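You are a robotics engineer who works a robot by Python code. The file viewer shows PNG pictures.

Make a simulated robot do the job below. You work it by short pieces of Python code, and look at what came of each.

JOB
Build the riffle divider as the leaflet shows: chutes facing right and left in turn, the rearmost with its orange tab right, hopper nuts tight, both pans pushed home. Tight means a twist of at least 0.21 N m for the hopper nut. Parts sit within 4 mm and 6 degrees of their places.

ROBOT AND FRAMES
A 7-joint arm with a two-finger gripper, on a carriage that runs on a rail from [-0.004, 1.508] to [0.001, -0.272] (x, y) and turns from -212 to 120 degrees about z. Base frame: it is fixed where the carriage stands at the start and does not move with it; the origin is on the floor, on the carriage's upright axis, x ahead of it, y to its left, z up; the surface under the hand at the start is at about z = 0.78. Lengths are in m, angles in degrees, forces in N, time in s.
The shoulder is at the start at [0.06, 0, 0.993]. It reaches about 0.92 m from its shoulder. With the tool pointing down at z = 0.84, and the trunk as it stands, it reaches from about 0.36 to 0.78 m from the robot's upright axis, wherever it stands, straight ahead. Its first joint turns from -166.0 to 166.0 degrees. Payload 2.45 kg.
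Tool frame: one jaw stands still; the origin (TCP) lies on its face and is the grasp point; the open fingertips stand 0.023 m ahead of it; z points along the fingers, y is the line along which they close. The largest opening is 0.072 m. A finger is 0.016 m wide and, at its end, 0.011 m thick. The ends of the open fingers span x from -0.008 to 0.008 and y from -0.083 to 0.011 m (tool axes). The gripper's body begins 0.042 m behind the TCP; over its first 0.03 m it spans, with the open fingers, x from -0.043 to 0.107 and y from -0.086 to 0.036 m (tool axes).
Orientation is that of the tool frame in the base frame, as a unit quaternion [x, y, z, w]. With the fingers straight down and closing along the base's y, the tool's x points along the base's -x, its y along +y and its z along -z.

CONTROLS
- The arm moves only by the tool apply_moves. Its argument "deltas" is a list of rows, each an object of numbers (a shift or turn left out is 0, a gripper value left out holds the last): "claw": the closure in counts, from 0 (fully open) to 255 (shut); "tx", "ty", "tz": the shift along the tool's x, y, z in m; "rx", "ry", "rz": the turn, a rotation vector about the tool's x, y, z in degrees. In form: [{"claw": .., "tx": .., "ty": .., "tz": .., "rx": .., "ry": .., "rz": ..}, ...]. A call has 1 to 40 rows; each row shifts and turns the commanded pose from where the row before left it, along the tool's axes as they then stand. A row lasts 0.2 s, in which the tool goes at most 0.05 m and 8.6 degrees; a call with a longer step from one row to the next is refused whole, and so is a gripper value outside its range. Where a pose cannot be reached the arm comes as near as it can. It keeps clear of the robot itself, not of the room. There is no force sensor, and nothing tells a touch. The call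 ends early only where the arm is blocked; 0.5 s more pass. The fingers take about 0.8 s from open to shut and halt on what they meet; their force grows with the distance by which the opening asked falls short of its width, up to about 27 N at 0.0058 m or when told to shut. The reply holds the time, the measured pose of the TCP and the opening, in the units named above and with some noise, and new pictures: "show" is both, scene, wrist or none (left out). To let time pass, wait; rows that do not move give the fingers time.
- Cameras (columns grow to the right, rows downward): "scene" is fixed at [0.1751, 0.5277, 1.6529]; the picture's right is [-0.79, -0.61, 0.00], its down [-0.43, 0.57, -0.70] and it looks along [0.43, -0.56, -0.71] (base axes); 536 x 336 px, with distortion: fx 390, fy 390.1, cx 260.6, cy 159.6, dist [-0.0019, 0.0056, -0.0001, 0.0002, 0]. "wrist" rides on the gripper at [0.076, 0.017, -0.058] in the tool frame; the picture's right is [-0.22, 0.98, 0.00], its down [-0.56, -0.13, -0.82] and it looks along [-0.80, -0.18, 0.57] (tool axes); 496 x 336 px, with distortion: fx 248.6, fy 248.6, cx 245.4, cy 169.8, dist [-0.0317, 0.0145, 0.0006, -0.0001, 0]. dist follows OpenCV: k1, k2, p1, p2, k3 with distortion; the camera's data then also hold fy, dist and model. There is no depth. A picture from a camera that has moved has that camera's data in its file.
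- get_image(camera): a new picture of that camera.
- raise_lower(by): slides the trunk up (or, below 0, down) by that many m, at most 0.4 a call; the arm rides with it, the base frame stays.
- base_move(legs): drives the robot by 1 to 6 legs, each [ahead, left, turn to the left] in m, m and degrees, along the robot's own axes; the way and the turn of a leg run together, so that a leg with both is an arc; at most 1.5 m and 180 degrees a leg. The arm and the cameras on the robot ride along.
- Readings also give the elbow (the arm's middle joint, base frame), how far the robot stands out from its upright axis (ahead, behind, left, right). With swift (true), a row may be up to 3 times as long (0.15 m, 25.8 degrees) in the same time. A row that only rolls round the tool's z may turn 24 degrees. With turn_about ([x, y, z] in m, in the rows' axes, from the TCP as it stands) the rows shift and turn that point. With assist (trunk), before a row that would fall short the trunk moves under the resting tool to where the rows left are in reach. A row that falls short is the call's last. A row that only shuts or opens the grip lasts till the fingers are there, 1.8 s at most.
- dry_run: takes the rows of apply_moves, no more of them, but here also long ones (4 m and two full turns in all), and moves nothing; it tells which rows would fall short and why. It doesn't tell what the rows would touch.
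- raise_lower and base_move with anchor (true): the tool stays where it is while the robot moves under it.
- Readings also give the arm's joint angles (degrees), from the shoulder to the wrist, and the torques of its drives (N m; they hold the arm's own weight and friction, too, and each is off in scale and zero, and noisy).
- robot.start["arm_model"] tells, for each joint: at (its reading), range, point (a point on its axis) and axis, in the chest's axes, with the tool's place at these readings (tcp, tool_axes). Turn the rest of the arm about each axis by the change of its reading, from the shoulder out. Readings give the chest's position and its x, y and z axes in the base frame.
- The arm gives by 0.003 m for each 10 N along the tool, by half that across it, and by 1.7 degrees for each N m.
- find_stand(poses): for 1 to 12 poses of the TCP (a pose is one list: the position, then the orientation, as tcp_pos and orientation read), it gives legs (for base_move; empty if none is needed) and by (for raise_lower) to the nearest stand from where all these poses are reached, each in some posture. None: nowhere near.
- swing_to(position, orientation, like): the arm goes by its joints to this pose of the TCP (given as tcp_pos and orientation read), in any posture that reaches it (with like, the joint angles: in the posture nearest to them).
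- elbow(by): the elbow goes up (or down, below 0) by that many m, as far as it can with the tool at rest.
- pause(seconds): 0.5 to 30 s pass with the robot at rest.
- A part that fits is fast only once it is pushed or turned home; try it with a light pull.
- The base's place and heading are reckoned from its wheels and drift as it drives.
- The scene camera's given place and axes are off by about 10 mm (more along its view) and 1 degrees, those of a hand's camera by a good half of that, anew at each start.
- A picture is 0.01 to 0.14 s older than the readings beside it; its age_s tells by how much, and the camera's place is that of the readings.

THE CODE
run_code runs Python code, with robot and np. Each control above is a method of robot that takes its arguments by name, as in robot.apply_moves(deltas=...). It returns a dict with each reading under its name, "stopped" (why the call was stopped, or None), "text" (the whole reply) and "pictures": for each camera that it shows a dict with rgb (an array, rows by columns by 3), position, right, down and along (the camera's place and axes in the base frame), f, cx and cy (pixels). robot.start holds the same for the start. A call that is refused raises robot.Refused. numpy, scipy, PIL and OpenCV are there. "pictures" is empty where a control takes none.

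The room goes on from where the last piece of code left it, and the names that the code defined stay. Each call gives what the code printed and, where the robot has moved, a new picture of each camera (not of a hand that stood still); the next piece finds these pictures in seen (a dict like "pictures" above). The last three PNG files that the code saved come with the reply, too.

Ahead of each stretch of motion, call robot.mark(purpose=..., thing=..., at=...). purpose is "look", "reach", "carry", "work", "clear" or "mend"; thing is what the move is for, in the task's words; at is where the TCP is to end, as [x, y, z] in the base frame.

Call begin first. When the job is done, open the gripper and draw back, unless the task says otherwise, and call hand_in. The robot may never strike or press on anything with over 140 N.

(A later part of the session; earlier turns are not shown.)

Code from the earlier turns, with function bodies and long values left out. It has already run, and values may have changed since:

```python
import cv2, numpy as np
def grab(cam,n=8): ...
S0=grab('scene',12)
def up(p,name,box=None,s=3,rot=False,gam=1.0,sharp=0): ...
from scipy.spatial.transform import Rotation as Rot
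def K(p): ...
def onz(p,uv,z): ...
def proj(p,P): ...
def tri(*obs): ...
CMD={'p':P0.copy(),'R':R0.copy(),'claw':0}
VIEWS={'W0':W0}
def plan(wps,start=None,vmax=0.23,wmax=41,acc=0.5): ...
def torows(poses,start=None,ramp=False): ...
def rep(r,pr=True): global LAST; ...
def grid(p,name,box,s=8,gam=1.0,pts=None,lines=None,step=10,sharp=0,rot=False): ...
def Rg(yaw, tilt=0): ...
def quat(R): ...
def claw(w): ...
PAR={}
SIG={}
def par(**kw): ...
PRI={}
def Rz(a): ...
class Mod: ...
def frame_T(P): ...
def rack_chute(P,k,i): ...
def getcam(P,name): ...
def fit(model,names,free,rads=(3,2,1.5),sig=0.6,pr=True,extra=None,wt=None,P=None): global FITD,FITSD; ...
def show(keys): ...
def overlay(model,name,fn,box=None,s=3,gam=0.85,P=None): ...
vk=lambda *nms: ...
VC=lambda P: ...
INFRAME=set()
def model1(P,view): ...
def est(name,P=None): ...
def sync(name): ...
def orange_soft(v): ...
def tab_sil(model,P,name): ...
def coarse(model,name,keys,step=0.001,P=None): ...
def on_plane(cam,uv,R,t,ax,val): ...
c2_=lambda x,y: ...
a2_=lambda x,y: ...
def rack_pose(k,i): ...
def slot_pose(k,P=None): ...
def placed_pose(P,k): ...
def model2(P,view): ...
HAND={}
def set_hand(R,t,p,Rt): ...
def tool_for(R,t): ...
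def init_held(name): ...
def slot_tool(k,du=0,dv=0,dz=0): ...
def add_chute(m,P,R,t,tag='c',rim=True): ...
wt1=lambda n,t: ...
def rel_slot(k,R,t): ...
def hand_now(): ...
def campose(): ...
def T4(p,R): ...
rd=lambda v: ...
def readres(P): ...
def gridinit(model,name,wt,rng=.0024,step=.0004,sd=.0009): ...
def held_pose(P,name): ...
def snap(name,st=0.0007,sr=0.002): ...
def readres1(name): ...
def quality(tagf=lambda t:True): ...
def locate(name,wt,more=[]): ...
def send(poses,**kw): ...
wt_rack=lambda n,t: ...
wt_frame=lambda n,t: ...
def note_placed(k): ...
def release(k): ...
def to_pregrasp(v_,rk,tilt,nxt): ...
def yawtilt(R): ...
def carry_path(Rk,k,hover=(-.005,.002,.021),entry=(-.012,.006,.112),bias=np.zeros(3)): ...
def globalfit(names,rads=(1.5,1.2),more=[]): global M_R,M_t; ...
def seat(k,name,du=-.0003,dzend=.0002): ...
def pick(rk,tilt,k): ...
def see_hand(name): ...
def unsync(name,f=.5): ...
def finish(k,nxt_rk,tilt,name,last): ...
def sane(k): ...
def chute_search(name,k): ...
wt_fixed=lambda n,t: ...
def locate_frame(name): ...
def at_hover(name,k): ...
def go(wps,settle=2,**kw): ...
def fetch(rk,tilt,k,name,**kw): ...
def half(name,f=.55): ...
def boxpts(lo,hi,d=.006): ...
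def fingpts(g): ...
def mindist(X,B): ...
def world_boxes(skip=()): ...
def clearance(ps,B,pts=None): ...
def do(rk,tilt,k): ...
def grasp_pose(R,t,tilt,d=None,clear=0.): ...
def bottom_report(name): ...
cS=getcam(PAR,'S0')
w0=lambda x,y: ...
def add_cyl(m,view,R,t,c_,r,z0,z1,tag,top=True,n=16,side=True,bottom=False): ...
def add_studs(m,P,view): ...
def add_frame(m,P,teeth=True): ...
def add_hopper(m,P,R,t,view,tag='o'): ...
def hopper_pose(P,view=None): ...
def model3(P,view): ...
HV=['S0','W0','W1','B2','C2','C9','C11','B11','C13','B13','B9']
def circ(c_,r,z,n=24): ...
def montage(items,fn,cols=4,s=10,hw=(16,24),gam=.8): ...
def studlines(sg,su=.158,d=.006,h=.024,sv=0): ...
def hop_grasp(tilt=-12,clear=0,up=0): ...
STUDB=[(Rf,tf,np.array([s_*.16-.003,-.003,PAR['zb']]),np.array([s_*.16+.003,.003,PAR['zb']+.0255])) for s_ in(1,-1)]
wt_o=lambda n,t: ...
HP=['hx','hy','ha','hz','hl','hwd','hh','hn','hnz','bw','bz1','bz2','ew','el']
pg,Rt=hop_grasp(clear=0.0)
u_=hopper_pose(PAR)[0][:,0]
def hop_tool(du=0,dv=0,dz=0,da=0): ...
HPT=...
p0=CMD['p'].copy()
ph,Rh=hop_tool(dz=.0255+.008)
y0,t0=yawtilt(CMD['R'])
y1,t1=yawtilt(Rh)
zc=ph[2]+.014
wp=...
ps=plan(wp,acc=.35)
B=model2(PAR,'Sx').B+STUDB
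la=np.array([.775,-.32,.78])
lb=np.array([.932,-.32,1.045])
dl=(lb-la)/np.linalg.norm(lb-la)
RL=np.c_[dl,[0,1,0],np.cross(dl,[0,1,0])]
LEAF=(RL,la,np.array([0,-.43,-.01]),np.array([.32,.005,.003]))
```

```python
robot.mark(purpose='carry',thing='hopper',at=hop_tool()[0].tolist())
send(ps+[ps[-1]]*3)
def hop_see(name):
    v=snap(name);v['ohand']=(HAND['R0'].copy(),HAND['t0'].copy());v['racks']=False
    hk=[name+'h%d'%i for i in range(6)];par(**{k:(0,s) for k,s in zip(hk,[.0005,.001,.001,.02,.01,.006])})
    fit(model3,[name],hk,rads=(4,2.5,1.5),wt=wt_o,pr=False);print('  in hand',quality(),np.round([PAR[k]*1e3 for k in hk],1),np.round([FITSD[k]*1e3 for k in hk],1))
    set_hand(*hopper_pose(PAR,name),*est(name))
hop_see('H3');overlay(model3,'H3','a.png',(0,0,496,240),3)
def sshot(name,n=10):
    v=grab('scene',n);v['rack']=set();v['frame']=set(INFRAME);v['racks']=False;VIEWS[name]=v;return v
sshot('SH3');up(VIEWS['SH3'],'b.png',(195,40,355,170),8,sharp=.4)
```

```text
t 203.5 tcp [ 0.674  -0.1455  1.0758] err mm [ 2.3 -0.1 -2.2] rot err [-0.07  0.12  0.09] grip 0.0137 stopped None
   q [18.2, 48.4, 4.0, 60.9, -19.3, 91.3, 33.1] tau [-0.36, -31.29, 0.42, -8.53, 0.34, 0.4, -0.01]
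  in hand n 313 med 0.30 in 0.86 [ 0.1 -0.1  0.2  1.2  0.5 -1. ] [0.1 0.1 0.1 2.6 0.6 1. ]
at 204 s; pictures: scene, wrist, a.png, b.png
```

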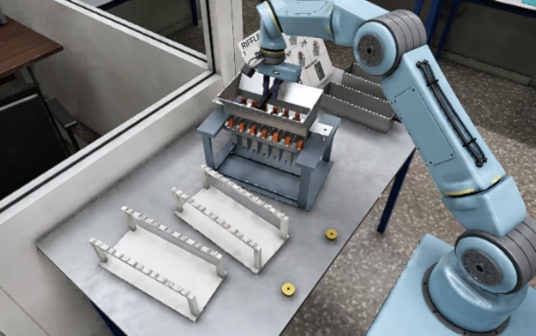

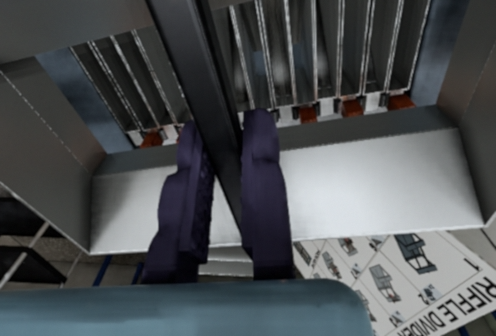

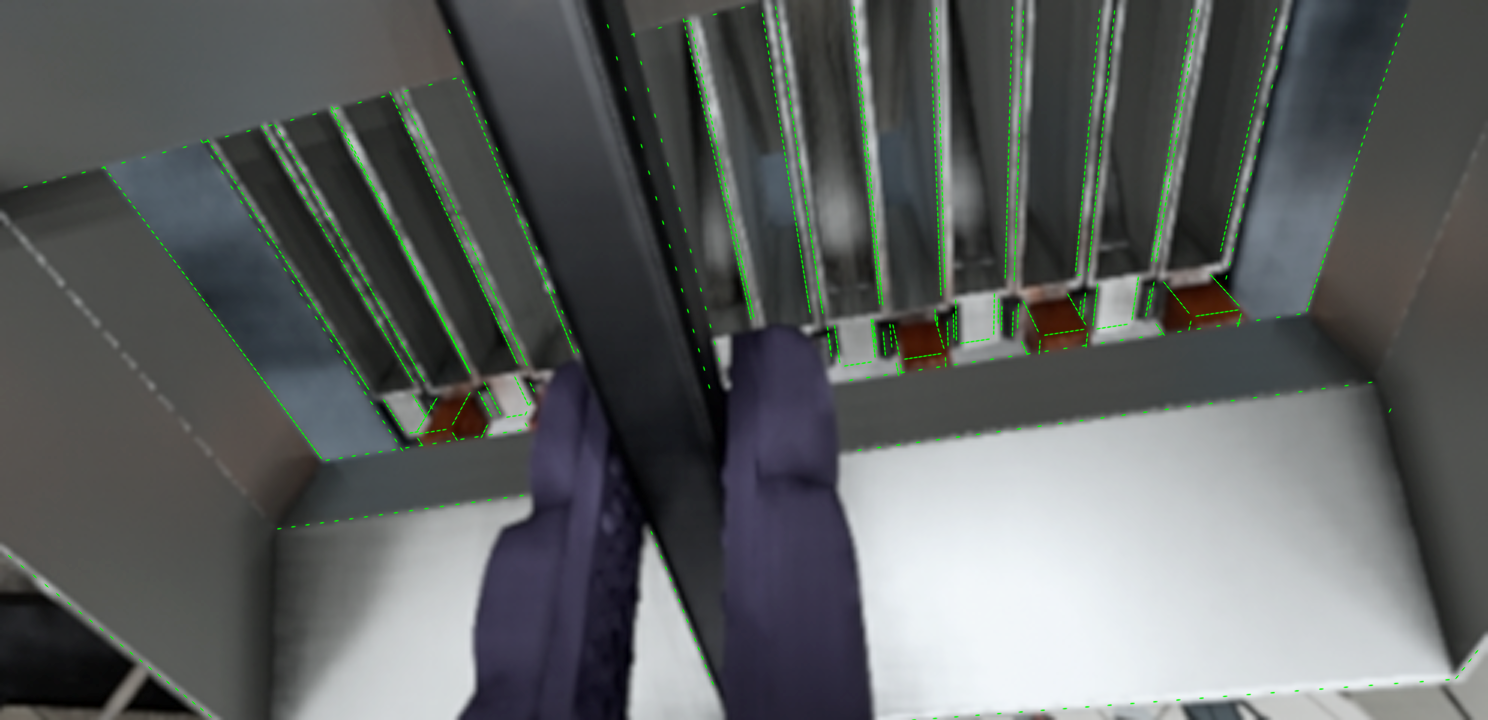

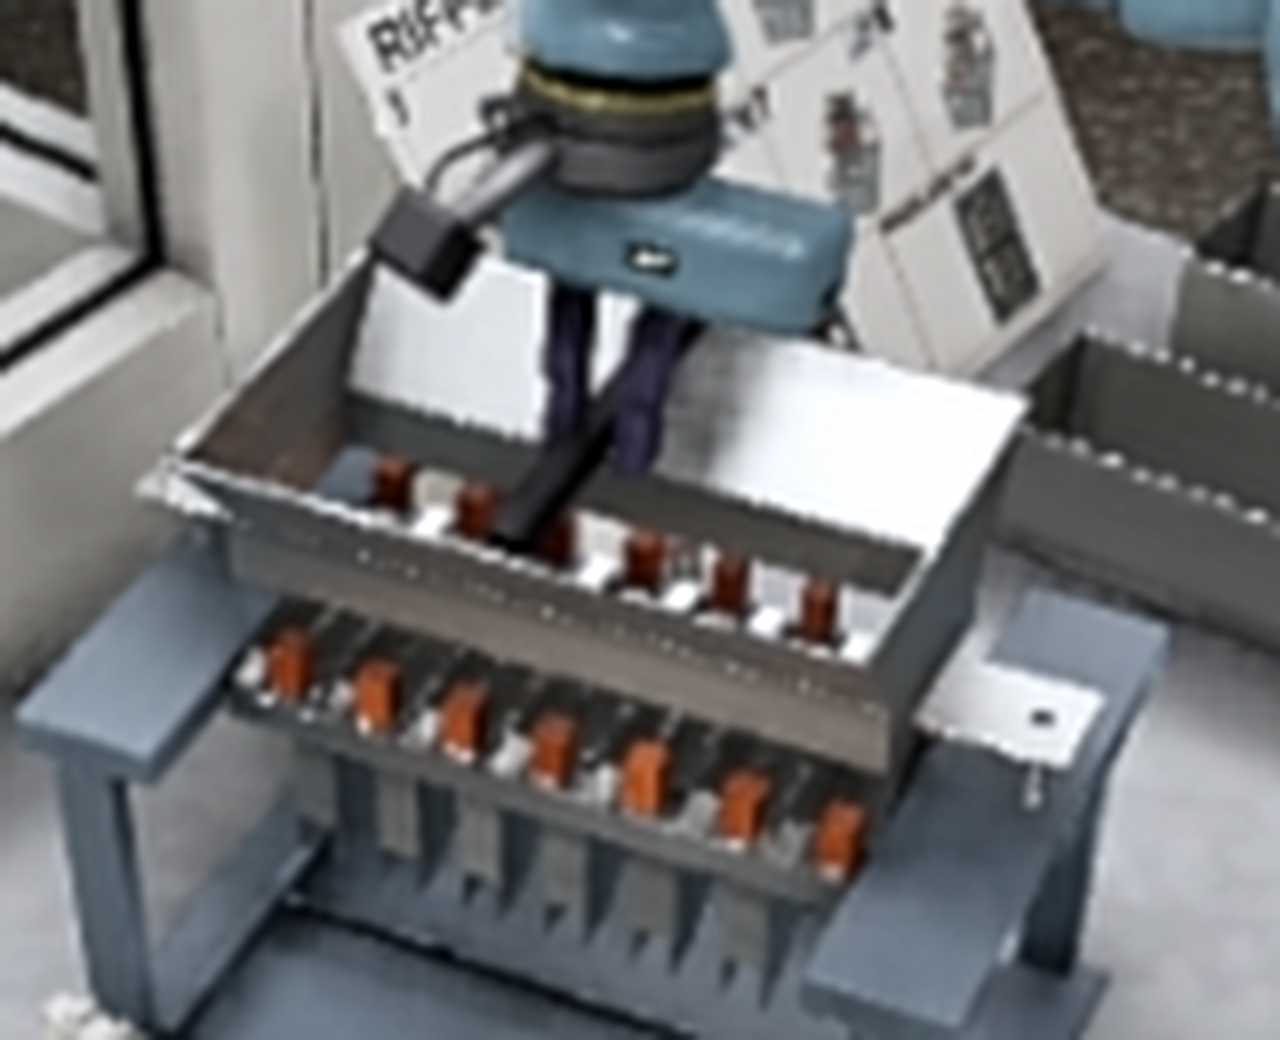

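```python
wt_thru=lambda n,t:t in('beam','rail','tooth','ridge','ptab','prim','plug')
SK=['s%d%s'%(j,c_) for j in range(1,15) for c_ in 'uva']
for j in range(1,15):
    for c_,s_ in zip('uva',(.0005,.0005,.004)): k='s%d%s'%(j,c_);PRI[k]=PAR[k];SIG[k]=s_
print([round(PAR['s%du'%j]*1e3,1) for j in range(1,15)],[round(PAR['s%dv'%j]*1e3,1) for j in range(1,15)])
def holes(name):
    R,t=hopper_pose(PAR,name);Rf,tf=frame_T(PAR);o=[]
    for s_ in(-1,1): o.append(((t+R@np.array([s_*.16,0,0])-tf)@Rf-[s_*.16,0,PAR['zb']])*1e3)
    print(name,'front hole (u,v,z)',o[0].round(2),'rear hole',o[1].round(2),'rot',Rot.from_matrix(Rf.T@R).as_rotvec(degrees=True).round(2));return o
def hop_locate(name):
    gridinit(model3,name,wt_thru)
    fit(model3,[name],vk(name)+SK,rads=(2,1.5,1.2),wt=wt_thru,extra=readres1(name),pr=False)
    print('  locate',quality(),'dv',np.round([PAR[k]*1e3 for k in vk(name)],1),np.round([FITSD[k]*1e3 for k in vk(name)],1));sync(name);return holes(name)
hop_locate('H3')
print([round(PAR['s%du'%j]*1e3,1) for j in range(1,15)],[round(PAR['s%dv'%j]*1e3,1) for j in range(1,15)])
overlay(model3,'H3','a.png',(230,0,496,150),5);overlay(model3,'H3','b.png',(0,20,230,190),5)
def scene_check(sn,name,fn='c.png'):
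    C=getcam(PAR,sn);R,t=hopper_pose(PAR,name);Rf,tf=frame_T(PAR);L=[]
    for s_ in(-1,1):
        L+=[circ((s_*.16,0),.004,.004)@R.T+t,np.array([(s_*.122,-.02,.004),(s_*.173,-.02,.004),(s_*.173,.02,.004),(s_*.122,.02,.004)])@R.T+t]+[circ((s_*.16,0),.003,PAR['zb'])@Rf.T+tf]
    l,w_,h=PAR['hl'],PAR['hwd'],PAR['hh'];L.append(np.array([(-l,-w_,h),(l,-w_,h),(l,w_,h),(-l,w_,h),(-l,-w_,h)])@R.T+t)
    grid(C,fn,(205,65,345,155),10,lines=[proj(C,x) for x in L])
scene_check('SH3','H3')
```

```text
[np.float64(-0.1), np.float64(0.3), np.float64(-0.7), np.float64(-0.9), np.float64(-0.3), np.float64(0.6), np.float64(-0.8), np.float64(0.1), np.float64(-0.3), np.float64(-0.6), np.float64(-0.4), np.float64(-0.9), 0.6, -1.2] [np.float64(-0.4), np.float64(-0.2), np.float64(0.6), np.float64(1.7), np.float64(-0.2), np.float64(0.1), np.float64(-0.4), np.float64(0.4), np.float64(0.2), np.float64(0.6), np.float64(-0.6), np.float64(0.5), 0.0, np.float64(0.4)]
  locate n 914 med 0.17 in 0.91 dv [-1.1  0.6 -0.3  1.   1.6  1.2] [0.3 0.3 0.2 1.2 1.1 1. ]
H3 seen-cmd mm [ 1.1 -0.4 -2.3] deg [-0.08  0.18  0.04] | seen-read [-1.2 -0.3 -0.1] [-0.01  0.05 -0.05]
H3 front hole (u,v,z) [ 0.83 -0.73 31.99] rear hole [ 0.83 -0.82 30.79] rot [ 0.03  0.22 -0.02]
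[np.float64(0.3), np.float64(0.2), np.float64(-0.7), np.float64(-0.8), np.float64(-0.1), np.float64(0.6), np.float64(-0.3), np.float64(0.3), np.float64(-0.3), np.float64(-0.6), np.float64(-0.7), np.float64(-1.0), np.float64(0.4), np.float64(-1.5)] [np.float64(-0.7), np.float64(-0.2), np.float64(0.7), np.float64(1.6), np.float64(-0.1), np.float64(0.1), np.float64(-0.4), np.float64(0.4), np.float64(0.2), np.float64(0.6), np.float64(-0.6), np.float64(0.5), np.float64(-0.0), np.float64(0.3)]
at 204 s; pictures: a.png, b.png, c.png
```

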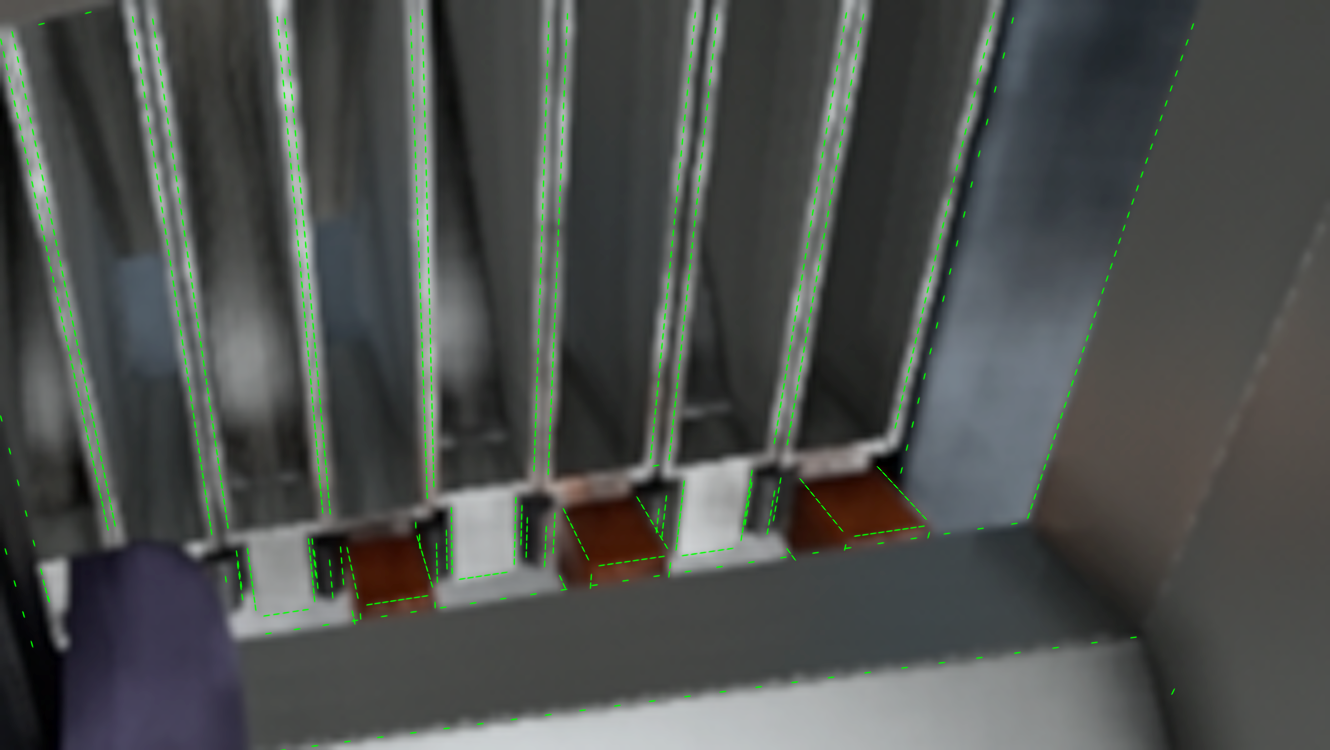

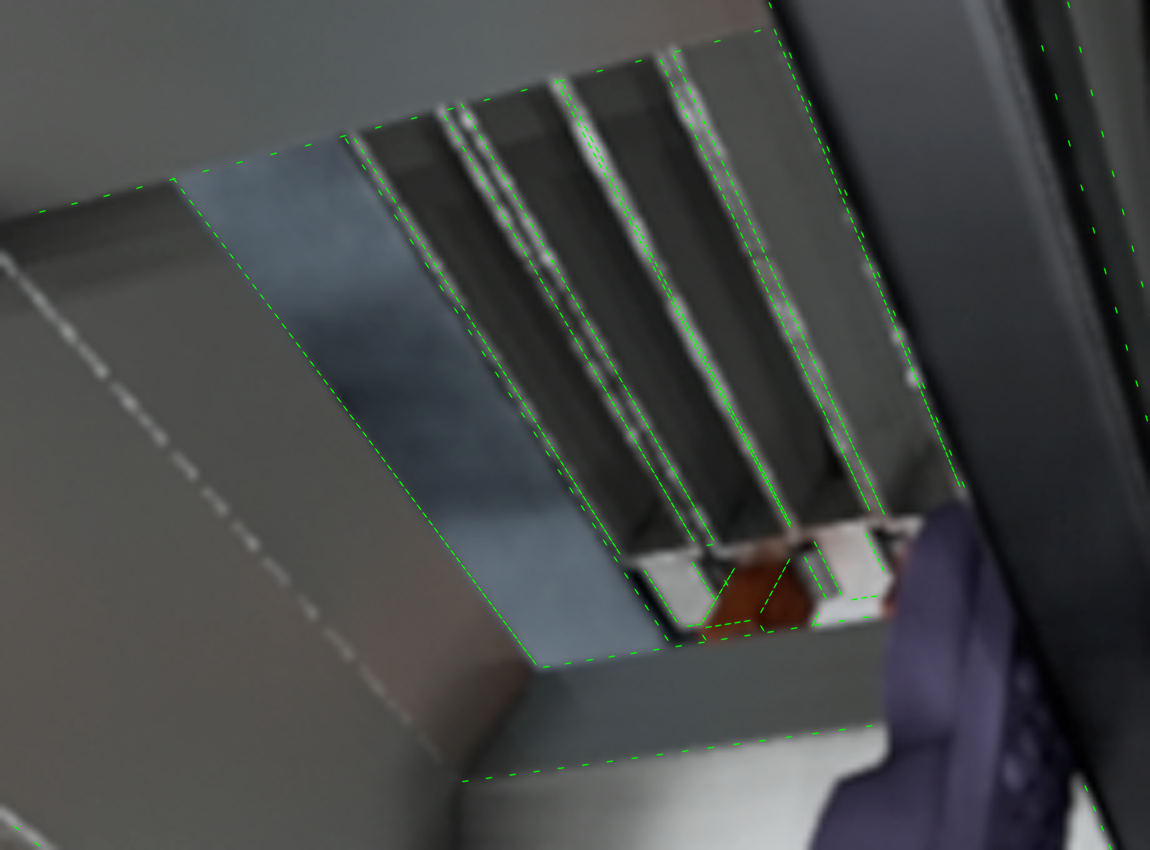

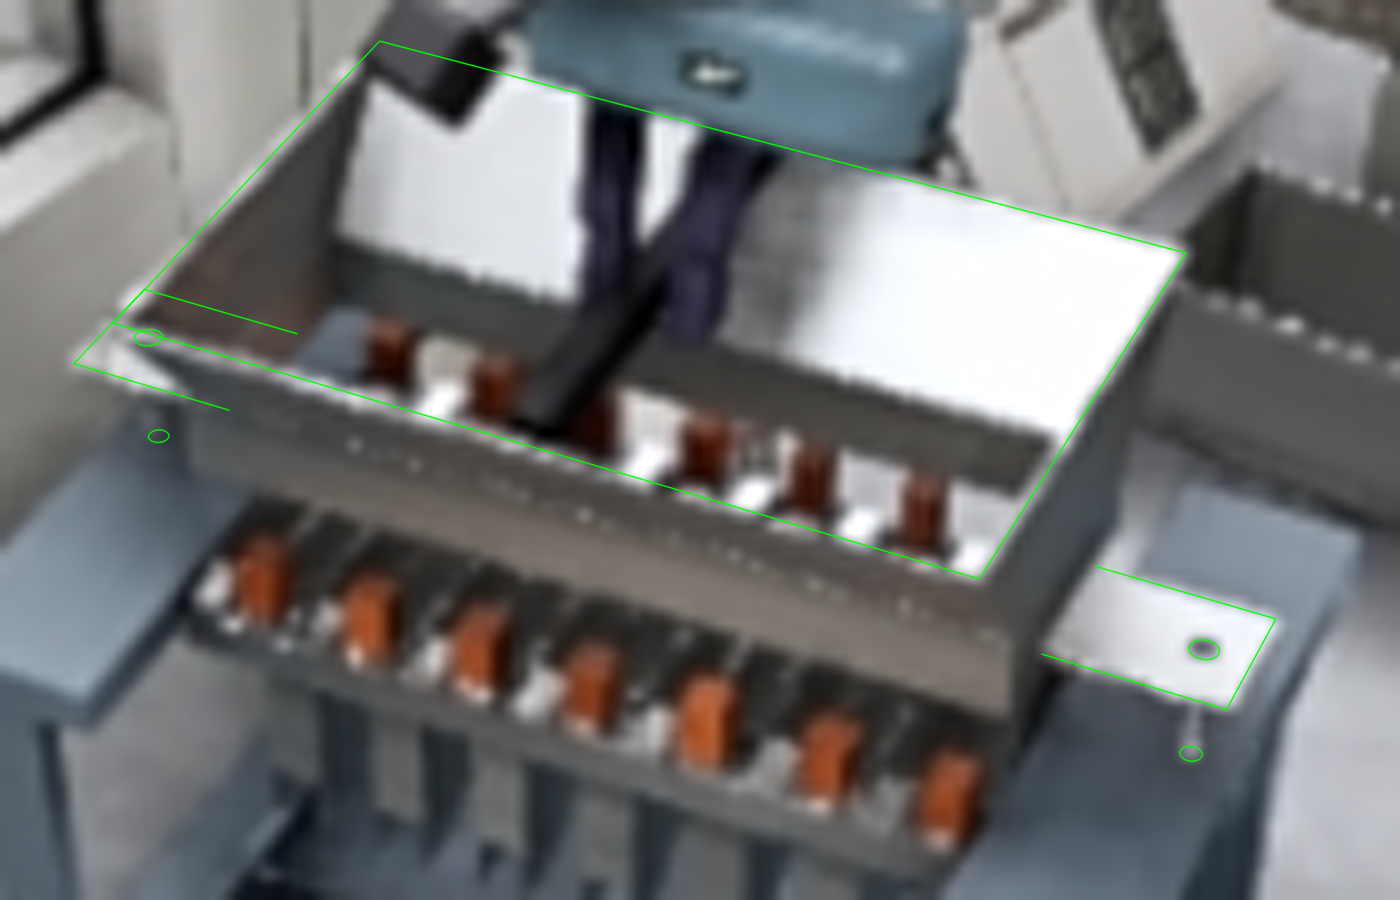

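```python
half('H3',.7)
p_,R_=hop_tool(dz=.0275);go([dict(p=p_,R=R_,v=.015)]);hop_see('H4');hop_locate('H4')
```

```text
t 204.4 tcp [ 0.673  -0.1454  1.0725] err mm [ 1.4 -0.2  0.6] rot err [-0.1   0.24  0.04] grip 0.0137 stopped None
   q [18.3, 48.5, 4.0, 61.4, -18.9, 90.6, 33.2] tau [-0.63, -30.44, 0.57, -8.96, 0.31, 0.43, 0.07]
  in hand n 311 med 0.28 in 0.82 [ 0.  -0.1  0.1  1.4  0.4 -0.6] [0.1 0.1 0.1 2.5 0.6 1. ]
  locate n 928 med 0.15 in 0.92 dv [0.  0.6 0.6 0.3 1.1 0. ] [0.3 0.3 0.2 1.2 1.1 1. ]
H4 seen-cmd mm [ 0.5 -0.7 -0.4] deg [-0.1   0.18  0.02] | seen-read [-0.9 -0.6 -1.1] [-0.   -0.06 -0.02]
H4 front hole (u,v,z) [ 0.06 -1.01 27.61] rear hole [ 0.06 -0.75 26.54] rot [-0.05  0.19  0.05]
at 204 s; pictures: scene, wrist
```

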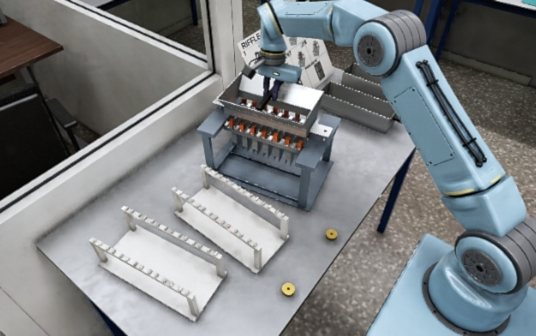

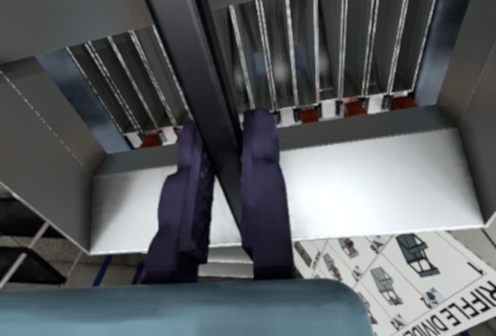

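```python
half('H4',.9)
p1_,R_=hop_tool(dz=.0265);p2_,_=hop_tool(dz=.0205)
send([(p1_,R_,255),(p1_,R_,255)]+[(p1_+(p2_-p1_)*f,R_,255) for f in(.25,.6,1,1,1)]);hop_see('H5');hop_locate('H5');sshot('SH5');scene_check('SH5','H5')
```

```text
t 205.9 tcp [ 0.6721 -0.1445  1.066 ] err mm [0.5 0.8 1.1] rot err [ 0.28 -0.21  0.01] grip 0.0137 stopped None
   q [18.5, 48.5, 4.2, 62.7, -17.9, 88.6, 33.6] tau [-0.3, -31.23, 0.38, -8.43, 0.32, 0.47, -0.02]
  in hand n 311 med 0.28 in 0.78 [ 0.  -0.1  0.1  0.6  0.3 -0.5] [0.1 0.1 0.1 2.5 0.6 1. ]
  locate n 934 med 0.14 in 0.94 dv [-0.6  0.6 -0.1  0.1  1.3 -0.4] [0.3 0.4 0.2 1.2 1.1 1. ]
H5 seen-cmd mm [-0.1 -0.1  0.2] deg [ 0.25 -0.19  0.04] | seen-read [-0.6 -0.8 -0.9] [-0.04  0.02  0.03]
H5 front hole (u,v,z) [ 0.19  0.13 19.94] rear hole [ 0.18  0.37 21.29] rot [ 0.16 -0.24  0.04]
at 206 s; pictures: scene, wrist, c.png
```

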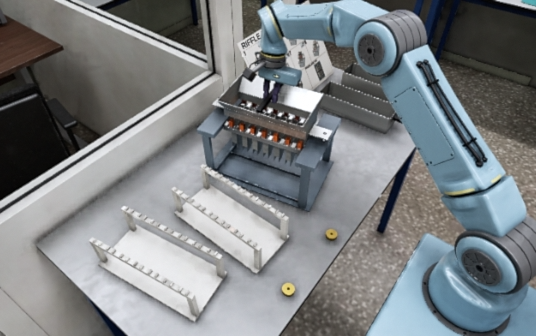

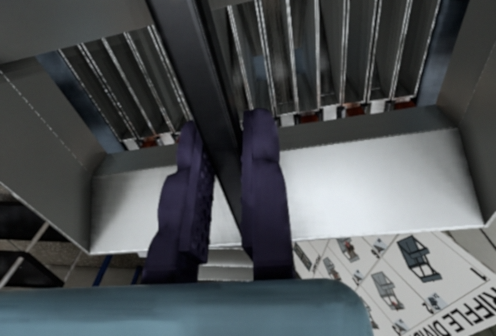

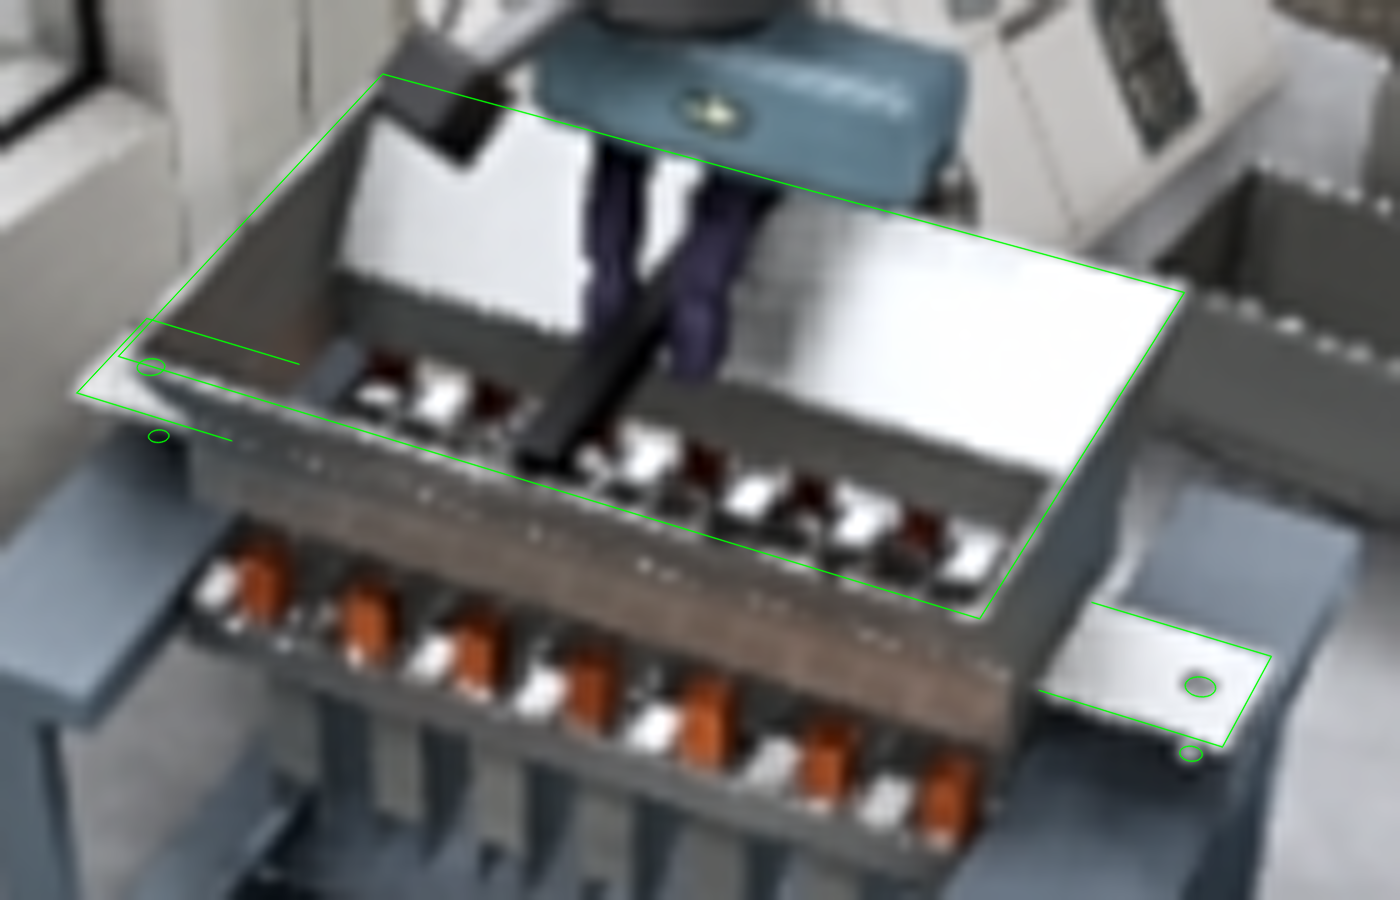

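```python
half('H5',.5)
p_,R_=hop_tool(dz=-.0008);go([dict(p=p_,R=R_,v=.025)]);hop_see('H6');hop_locate('H6');sshot('SH6');scene_check('SH6','H6')
overlay(model3,'H6','a.png',(0,0,496,240),3)
```

```text
t 207.5 tcp [ 0.672  -0.1463  1.0462] err mm [ 0.4 -1.   2.6] rot err [ 0.22 -0.07  0.03] grip 0.0137 stopped None
   q [18.5, 49.5, 4.2, 64.3, -16.6, 85.4, 34.5] tau [-0.71, -29.97, 0.51, -8.54, 0.24, 0.51, -0.06]
  in hand n 312 med 0.30 in 0.68 [-0.1 -0.3 -0.3 -5.8  1.  -0.4] [0.1 0.1 0.1 2.6 0.6 1. ]
  locate n 969 med 0.13 in 0.95 dv [-1.   0.1  0.   0.   4.1 -0.9] [0.3 0.5 0.2 1.2 1.1 1. ]
H6 seen-cmd mm [-0.1 -1.1  1.6] deg [ 0.18 -0.13  0.03] | seen-read [-0.5 -0.1 -1. ] [-0.04 -0.06 -0.  ]
H6 front hole (u,v,z) [-0.26 -1.2   0.01] rear hole [-0.26 -0.96  0.7 ] rot [-0.22 -0.12  0.04]
at 208 s; pictures: scene, wrist, c.png, a.png
```

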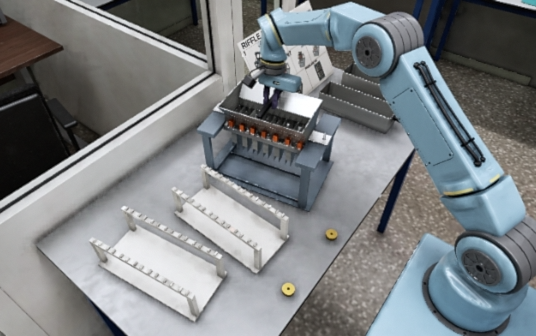

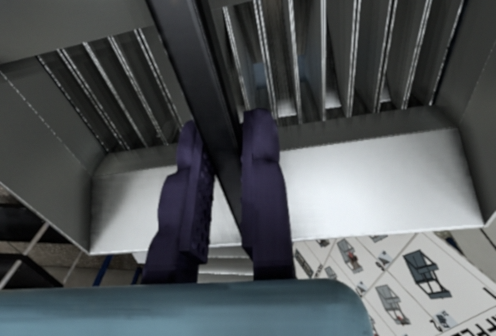

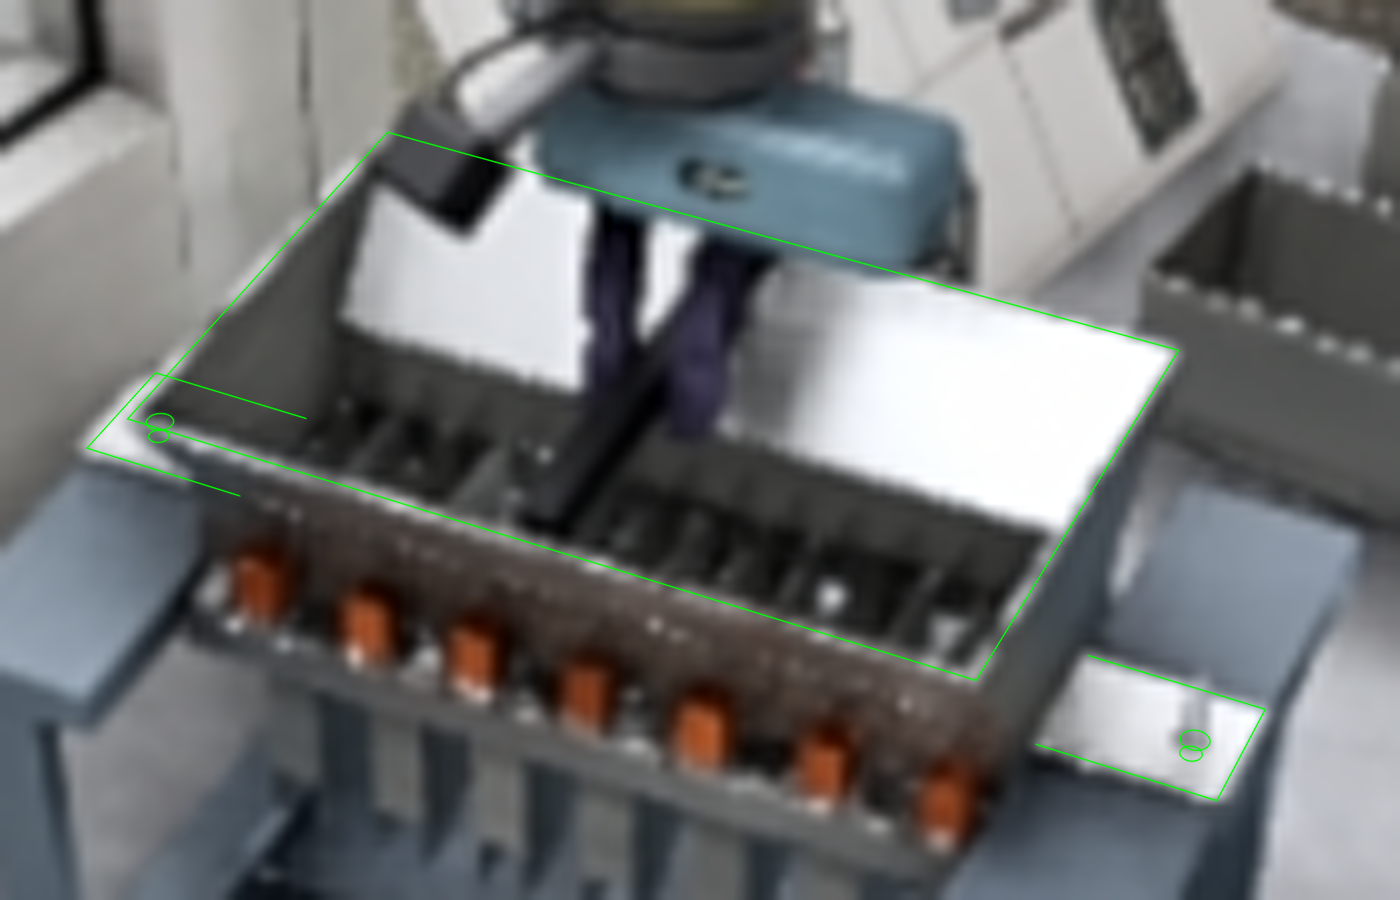

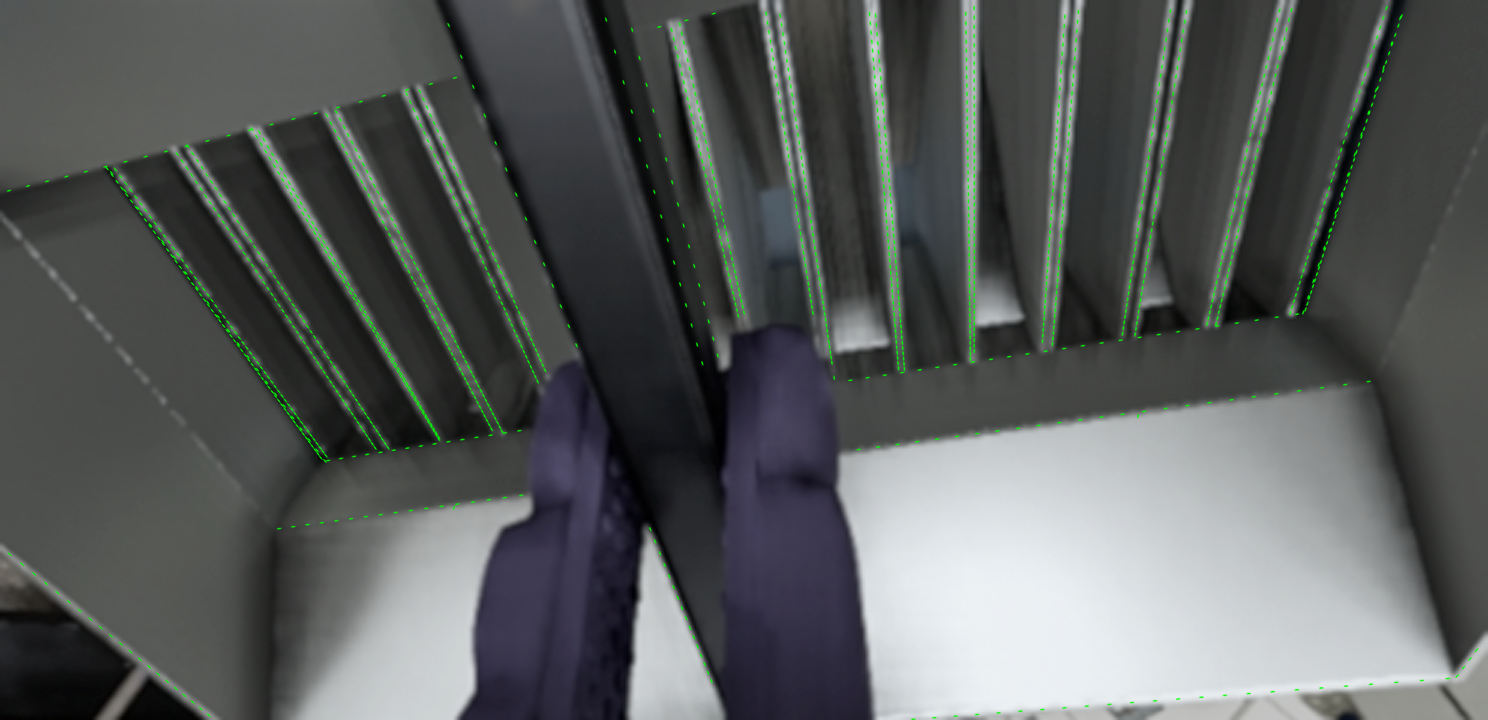

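```python
par(n1x=(.381,.005),n1y=(-.04,.005),n2x=(.383,.005),n2y=(.152,.005),nr=(.015,.003),nh=(.012,.004),nz=(.7795,.0007))
def yellow(v):
    f=v['rgb'].astype(np.float32);return ((np.minimum(f[...,0],f[...,1])-f[...,2])/(f[...,0]+f[...,2]+20)>0.2)&(f[...,1]>0.72*f[...,0])
ob={1:[],2:[]}
for nm in ['S0','C8','B8','C10','B10','B12','C12','B14','C14','D14','E14','C6','B6']:
    C=getcam(PAR,nm);n,lab,st,ce=cv2.connectedComponentsWithStats(yellow(C).astype(np.uint8))
    for j in(1,2):
        u=proj(C,[PAR['n%dx'%j],PAR['n%dy'%j],.786])[0]
        for i in range(1,n):
            if st[i,4]>40 and np.linalg.norm(ce[i]-u)<8: ob[j].append((nm,ce[i],st[i,2:]))
for j in(1,2): print(j,ob[j])
NV=['S0','B14','C14','D14','E14','C12','B12']
def modeln(P,view):
    m=Mod()
    for j in(1,2): add_cyl(m,view,np.eye(3),np.zeros(3),(P['n%dx'%j],P['n%dy'%j]),P['nr'],P['nz'],P['nz']+P['nh'],'nut',n=8,bottom=True)
    return m
def nutlines(j): return [circ((PAR['n%dx'%j],PAR['n%dy'%j]),PAR['nr'],z) for z in(PAR['nz'],PAR['nz']+PAR['nh'])],np.array([PAR['n%dx'%j],PAR['n%dy'%j],.786])
X,e=tri(*[(getcam(PAR,n_),u) for n_,u,_ in ob[1] if n_ in NV]);print(X,e);PAR['n1x'],PAR['n1y']=X[:2]
X2=onz(cS,ob[2][0][1],X[2]);PAR['n2x'],PAR['n2y']=X2[:2];print(X2)
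montage([(n,*nutlines(1)) for n in('S0','B14','C14','D14','E14','C12','B12')]+[('S0',*nutlines(2))],'a.png',hw=(18,18),s=9)
Rf,tf=frame_T(PAR)
for s_ in(-1,1):
    st_=tf+Rf@np.array([s_*.16,0,.995]);print(st_,robot.find_stand(poses=[list(st_)+quat(Rg(-78))])['text'])
```

```text
1 [('S0', array([330.8, 234.7]), array([10, 10, 80], dtype=int32)), ('C6', array([221.1224, 193.8673]), array([ 9, 13, 98], dtype=int32)), ('B6', array([221.1636, 181.0182]), array([ 7, 13, 55], dtype=int32))]
2 [('S0', array([287.7209, 289.3953]), array([10, 12, 86], dtype=int32)), ('C8', array([100.3552, 175.8251]), array([ 18,  13, 183], dtype=int32)), ('B8', array([103.3966, 165.6034]), array([ 17,  14, 179], dtype=int32)), ('C10', array([ 84.5843, 164.8652]), array([ 19,  15, 178], dtype=int32)), ('B10', array([ 88.5778, 152.6578]), array([ 20,  15, 225], dtype=int32)), ('B12', array([ 72.7927, 137.1463]), array([ 21,  17, 246], dtype=int32)), ('C12', array([ 68.7944, 149.9889]), array([ 19,  18, 180], dtype=int32)), ('B14', array([ 92.8704, 112.5602]), array([ 19,  16, 216], dtype=int32)), ('C14', array([ 89.2939, 118.5307]), array([ 19,  16, 228], dtype=int32)), ('D14', array([ 66.0168, 141.1246]), array([ 23,  18, 297], dtype=int32)), ('E14', array([ 57.9579, 148.7023]), array([ 24,  18, 309], dtype=int32)), ('C6', array([113.0207, 191.2138]), array([ 16,  12, 145], dtype=int32)), ('B6', array([113.8792, 178.8725]), array([ 16,  13, 149], dtype=int32))]
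[0.1368 0.6143 1.7844] [array([0., 0.])]
[0.1365 0.5887 1.7844]
[ 0.5083 -0.1777  0.995 ] legs: []
by: 0.0
[ 0.8213 -0.1112  0.995 ] legs: None
by: None
at 208 s; pictures: scene, wrist, t.png, a.png
```

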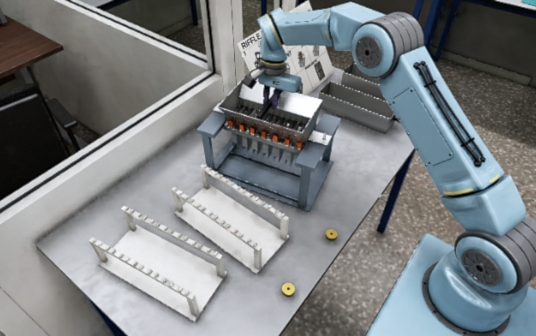

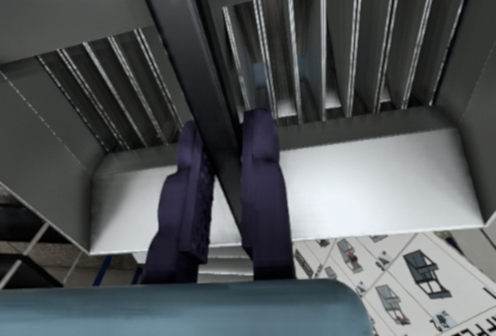

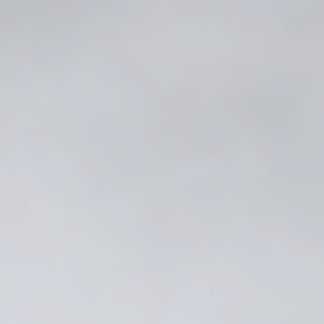

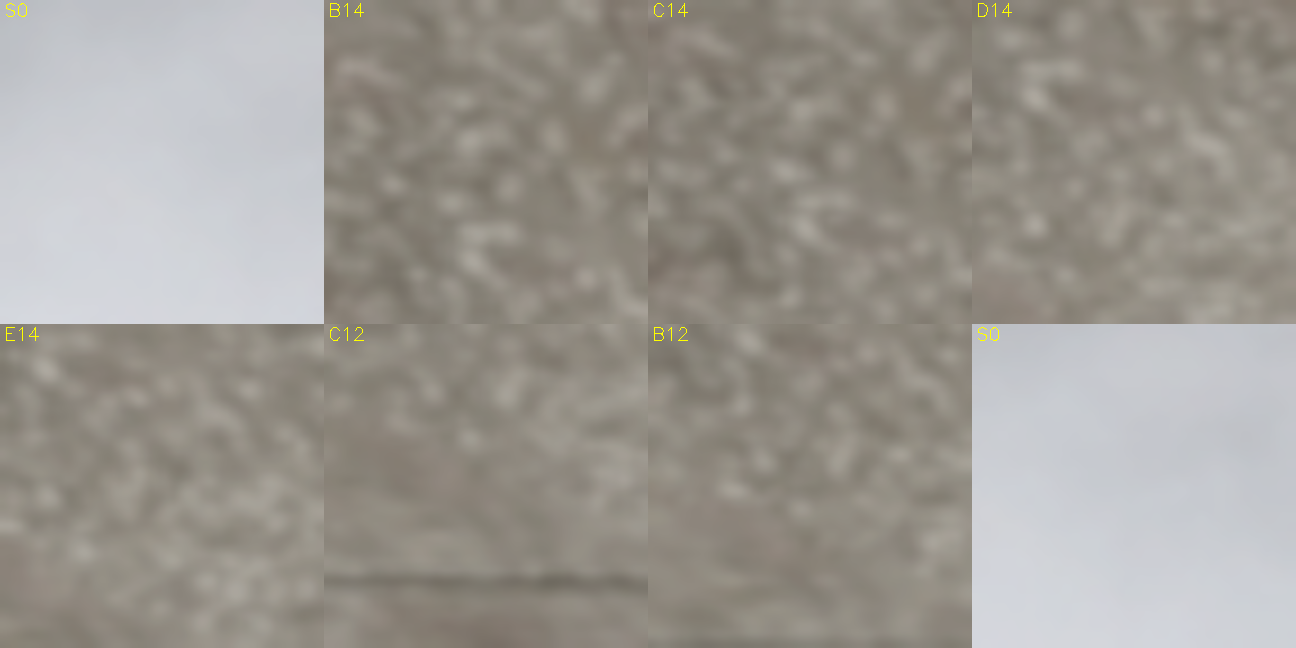

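```python
X,e=tri(*[(getcam(PAR,n_),u) for n_,u,_ in ob[2] if n_ in('S0','B14','C14','D14','E14','B12','B10','C8','B8')]);print(X,e);PAR['n2x'],PAR['n2y']=X[:2]
X1=onz(cS,ob[1][0][1],X[2]);PAR['n1x'],PAR['n1y']=X1[:2];print(X1)
for k in('n1x','n1y','n2x','n2y'):PRI[k]=PAR[k]
fit(modeln,['S0','B14','C14','D14','E14','B12'],['n1x','n1y','n2x','n2y','nr','nh'],rads=(3,2,1.5));show(['n1x','n1y','n2x','n2y','nr','nh'])
montage([(n,*nutlines(2)) for n in('S0','B14','C14','D14','E14','C12','B12')]+[('S0',*nutlines(1))],'a.png',hw=(18,18),s=9)
```

```text
[0.3832 0.1565 0.7891] [array([-0.4,  0. ]), array([-0.2,  0.5]), array([-0.1,  0.1]), array([-0.5,  0.2]), array([ 0.2, -0.7]), array([0.8, 0.5]), array([ 0., -0.]), array([0.2, 0.1]), array([ 0.2, -0.4])]
[ 0.3804 -0.0413  0.7891]
[('S0', 24, 0.25), ('B14', 17, 0.72), ('C14', 17, 0.19), ('D14', 13, 0.26), ('E14', 16, 0.26), ('B12', 12, 0.27)]
n1x=380.34(1.25)  n1y=-40.72(0.92)  n2x=383.29(0.52)  n2y=156.00(0.56)  nr=15.53(0.26)  nh=15.76(0.64)
at 208 s; pictures: t.png, a.png
```

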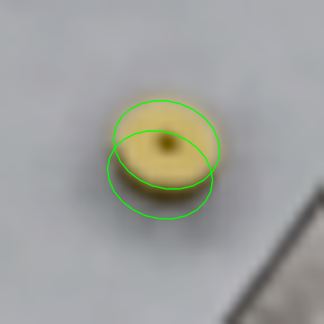

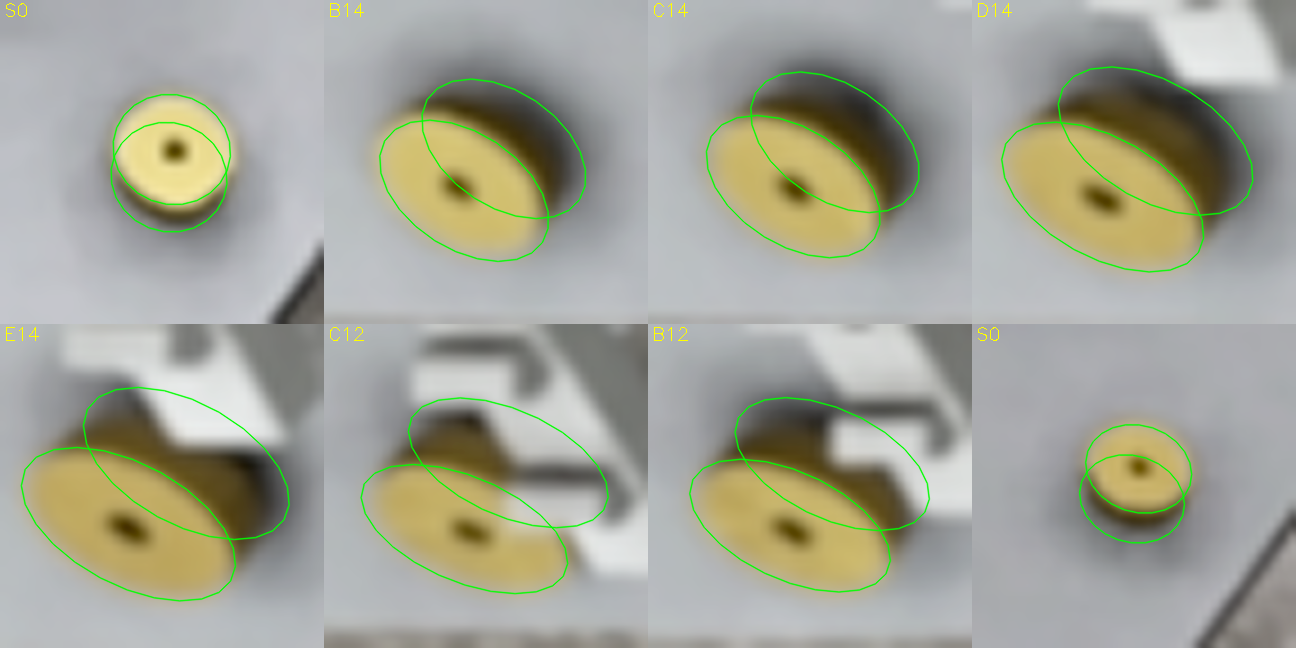

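```python
Rf,tf=frame_T(PAR);HOPF=dict(off=np.array([-.0003,-.0008,0]))
def hopper_pose(P,view=None):
    v=VIEWS.get(view,{})
    if 'ohand' in v:
        p,Rt=est(view,P);R,t=Rt@v['ohand'][0],p+Rt@v['ohand'][1];x=np.array([P[view+'h%d'%i] for i in range(6)])
        return R@Rot.from_rotvec(x[3:]).as_matrix(),t+R@x[:3]
    if v.get('onframe'):
        R,t=frame_T(P);return R@Rz(P['oa']),t+R@np.array([P['ou'],P['ov'],P['zb']+P['oz']])
    return Rz(P['ha']),np.array([P['hx'],P['hy'],P['hz']])
par(ou=(-.0003,.0007),ov=(-.0007,.0007),oa=(0,.003),oz=(0,.0005),et=(.004,.002))
def all_boxes():
    VIEWS['Sx']=dict(S0);VIEWS['Sx'].update(rack=set(),frame=set(INFRAME),onframe=True);B=model3(PAR,'Sx').B;Rf,tf=frame_T(PAR)
    B+=[(Rf,tf,np.array([s_*.16-.003,-.003,PAR['zb']]),np.array([s_*.16+.003,.003,PAR['zb']+.0255])) for s_ in(1,-1)]
    for k in(1,2):
        R,t=rack_chute(PAR,k,4);t=t+R@np.array([0,VC(PAR),0]);t[2]=0;B.append((R,t,np.array([-.15,-.068,.78]),np.array([.15,.068,.892])))
    return B+[LEAF]
NR=.0157
def nut_tool(c_,ztip,yaw,clear=0.):
    R=Rg(yaw);return np.array([c_[0],c_[1],ztip+.023])+R@np.array([0,NR+clear,0]),R
n1=np.array([PAR['n1x'],PAR['n1y']]);pg,Rt=nut_tool(n1,.7795+.0075,30,.006)
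p=CMD['p'].copy();u_=Rf[:,0];y0,t0=yawtilt(CMD['R'])
wp=[dict(p=p+.002*u_+[0,0,.005],v=.05,blend=.002),dict(p=p+.003*u_+[0,0,.05],v=.15,blend=.02),dict(p=[.50,-.07,1.095],R=Rg(y0+(30-y0)*.42,-6),blend=.05,claw=claw(.04)),
    dict(p=[.385,-.035,1.02],R=Rg(y0+(30-y0)*.7,-2),blend=.05,claw=claw(.05)),dict(p=pg+[0,0,.07],R=Rt,blend=.02),dict(p=pg+[0,0,.028],v=.12)]
ps=plan(wp,start={**CMD,'claw':claw(.028)});print(clearance(ps+[(pg,Rt,claw(.05))],all_boxes()));print(robot.dry_run(deltas=torows(ps+[(pg,Rt,claw(.05))]))['text'],len(ps))
```

```text
[(45, 2), (71, 15), (88, 31), (89, 37), (90, 42), (96, 39), (99, 41), (93, 49), (85, 70), (84, 78), (93, 80), (92, 79), (69, 77), (40, 72), (27, 67), (22, 73), (35, 76), (36, 71), (36, 65)]
every row is in reach 18
at 208 s; pictures: scene, wrist
```

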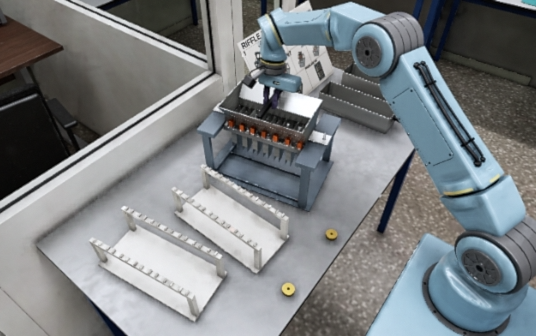

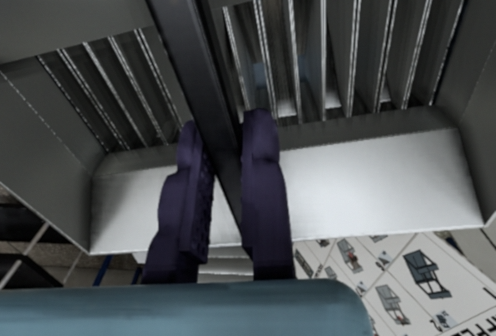

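```python
robot.mark(purpose='clear',thing='hopper',at=(p+[0,0,.05]).tolist())
send([(p,CMD['R'],claw(.028))])
robot.mark(purpose='reach',thing='front hopper nut',at=pg.tolist())
go(wp);print(LAST['elbow'])
def snap2(name,**kw):
    v=snap(name,**kw);v['onframe']=True;return v
snap2('N1');C=getcam(PAR,'N1')
grid(C,'a.png',(0,0,496,336),3,lines=[proj(C,l) for l in nutlines(1)[0]]);overlay(model3,'N1','b.png',s=2)
```

```text
t 208.1 tcp [ 0.6721 -0.1463  1.0463] err mm [0.6 0.1 1.1] rot err [0.04 0.06 0.  ] grip 0.0279 stopped None
   q [18.4, 49.5, 4.2, 64.1, -16.7, 85.6, 34.4] tau [-0.1, -28.83, 0.46, -6.96, 0.32, 0.19, -0.01]
t 212.2 tcp [ 0.3704 -0.0198  0.8372] err mm [ 0.9  2.1 -0.8] rot err [-0.05 -0.25 -0.34] grip 0.05 stopped None
   q [-3.1, 45.1, -7.5, 142.6, -31.8, -10.6, 4.9] tau [-0.98, -19.81, -1.23, 0.35, 0.2, 0.08, -0.04]
[0.3772, 0.0119, 1.3439]
at 212 s; pictures: scene, wrist, a.png, b.png
```

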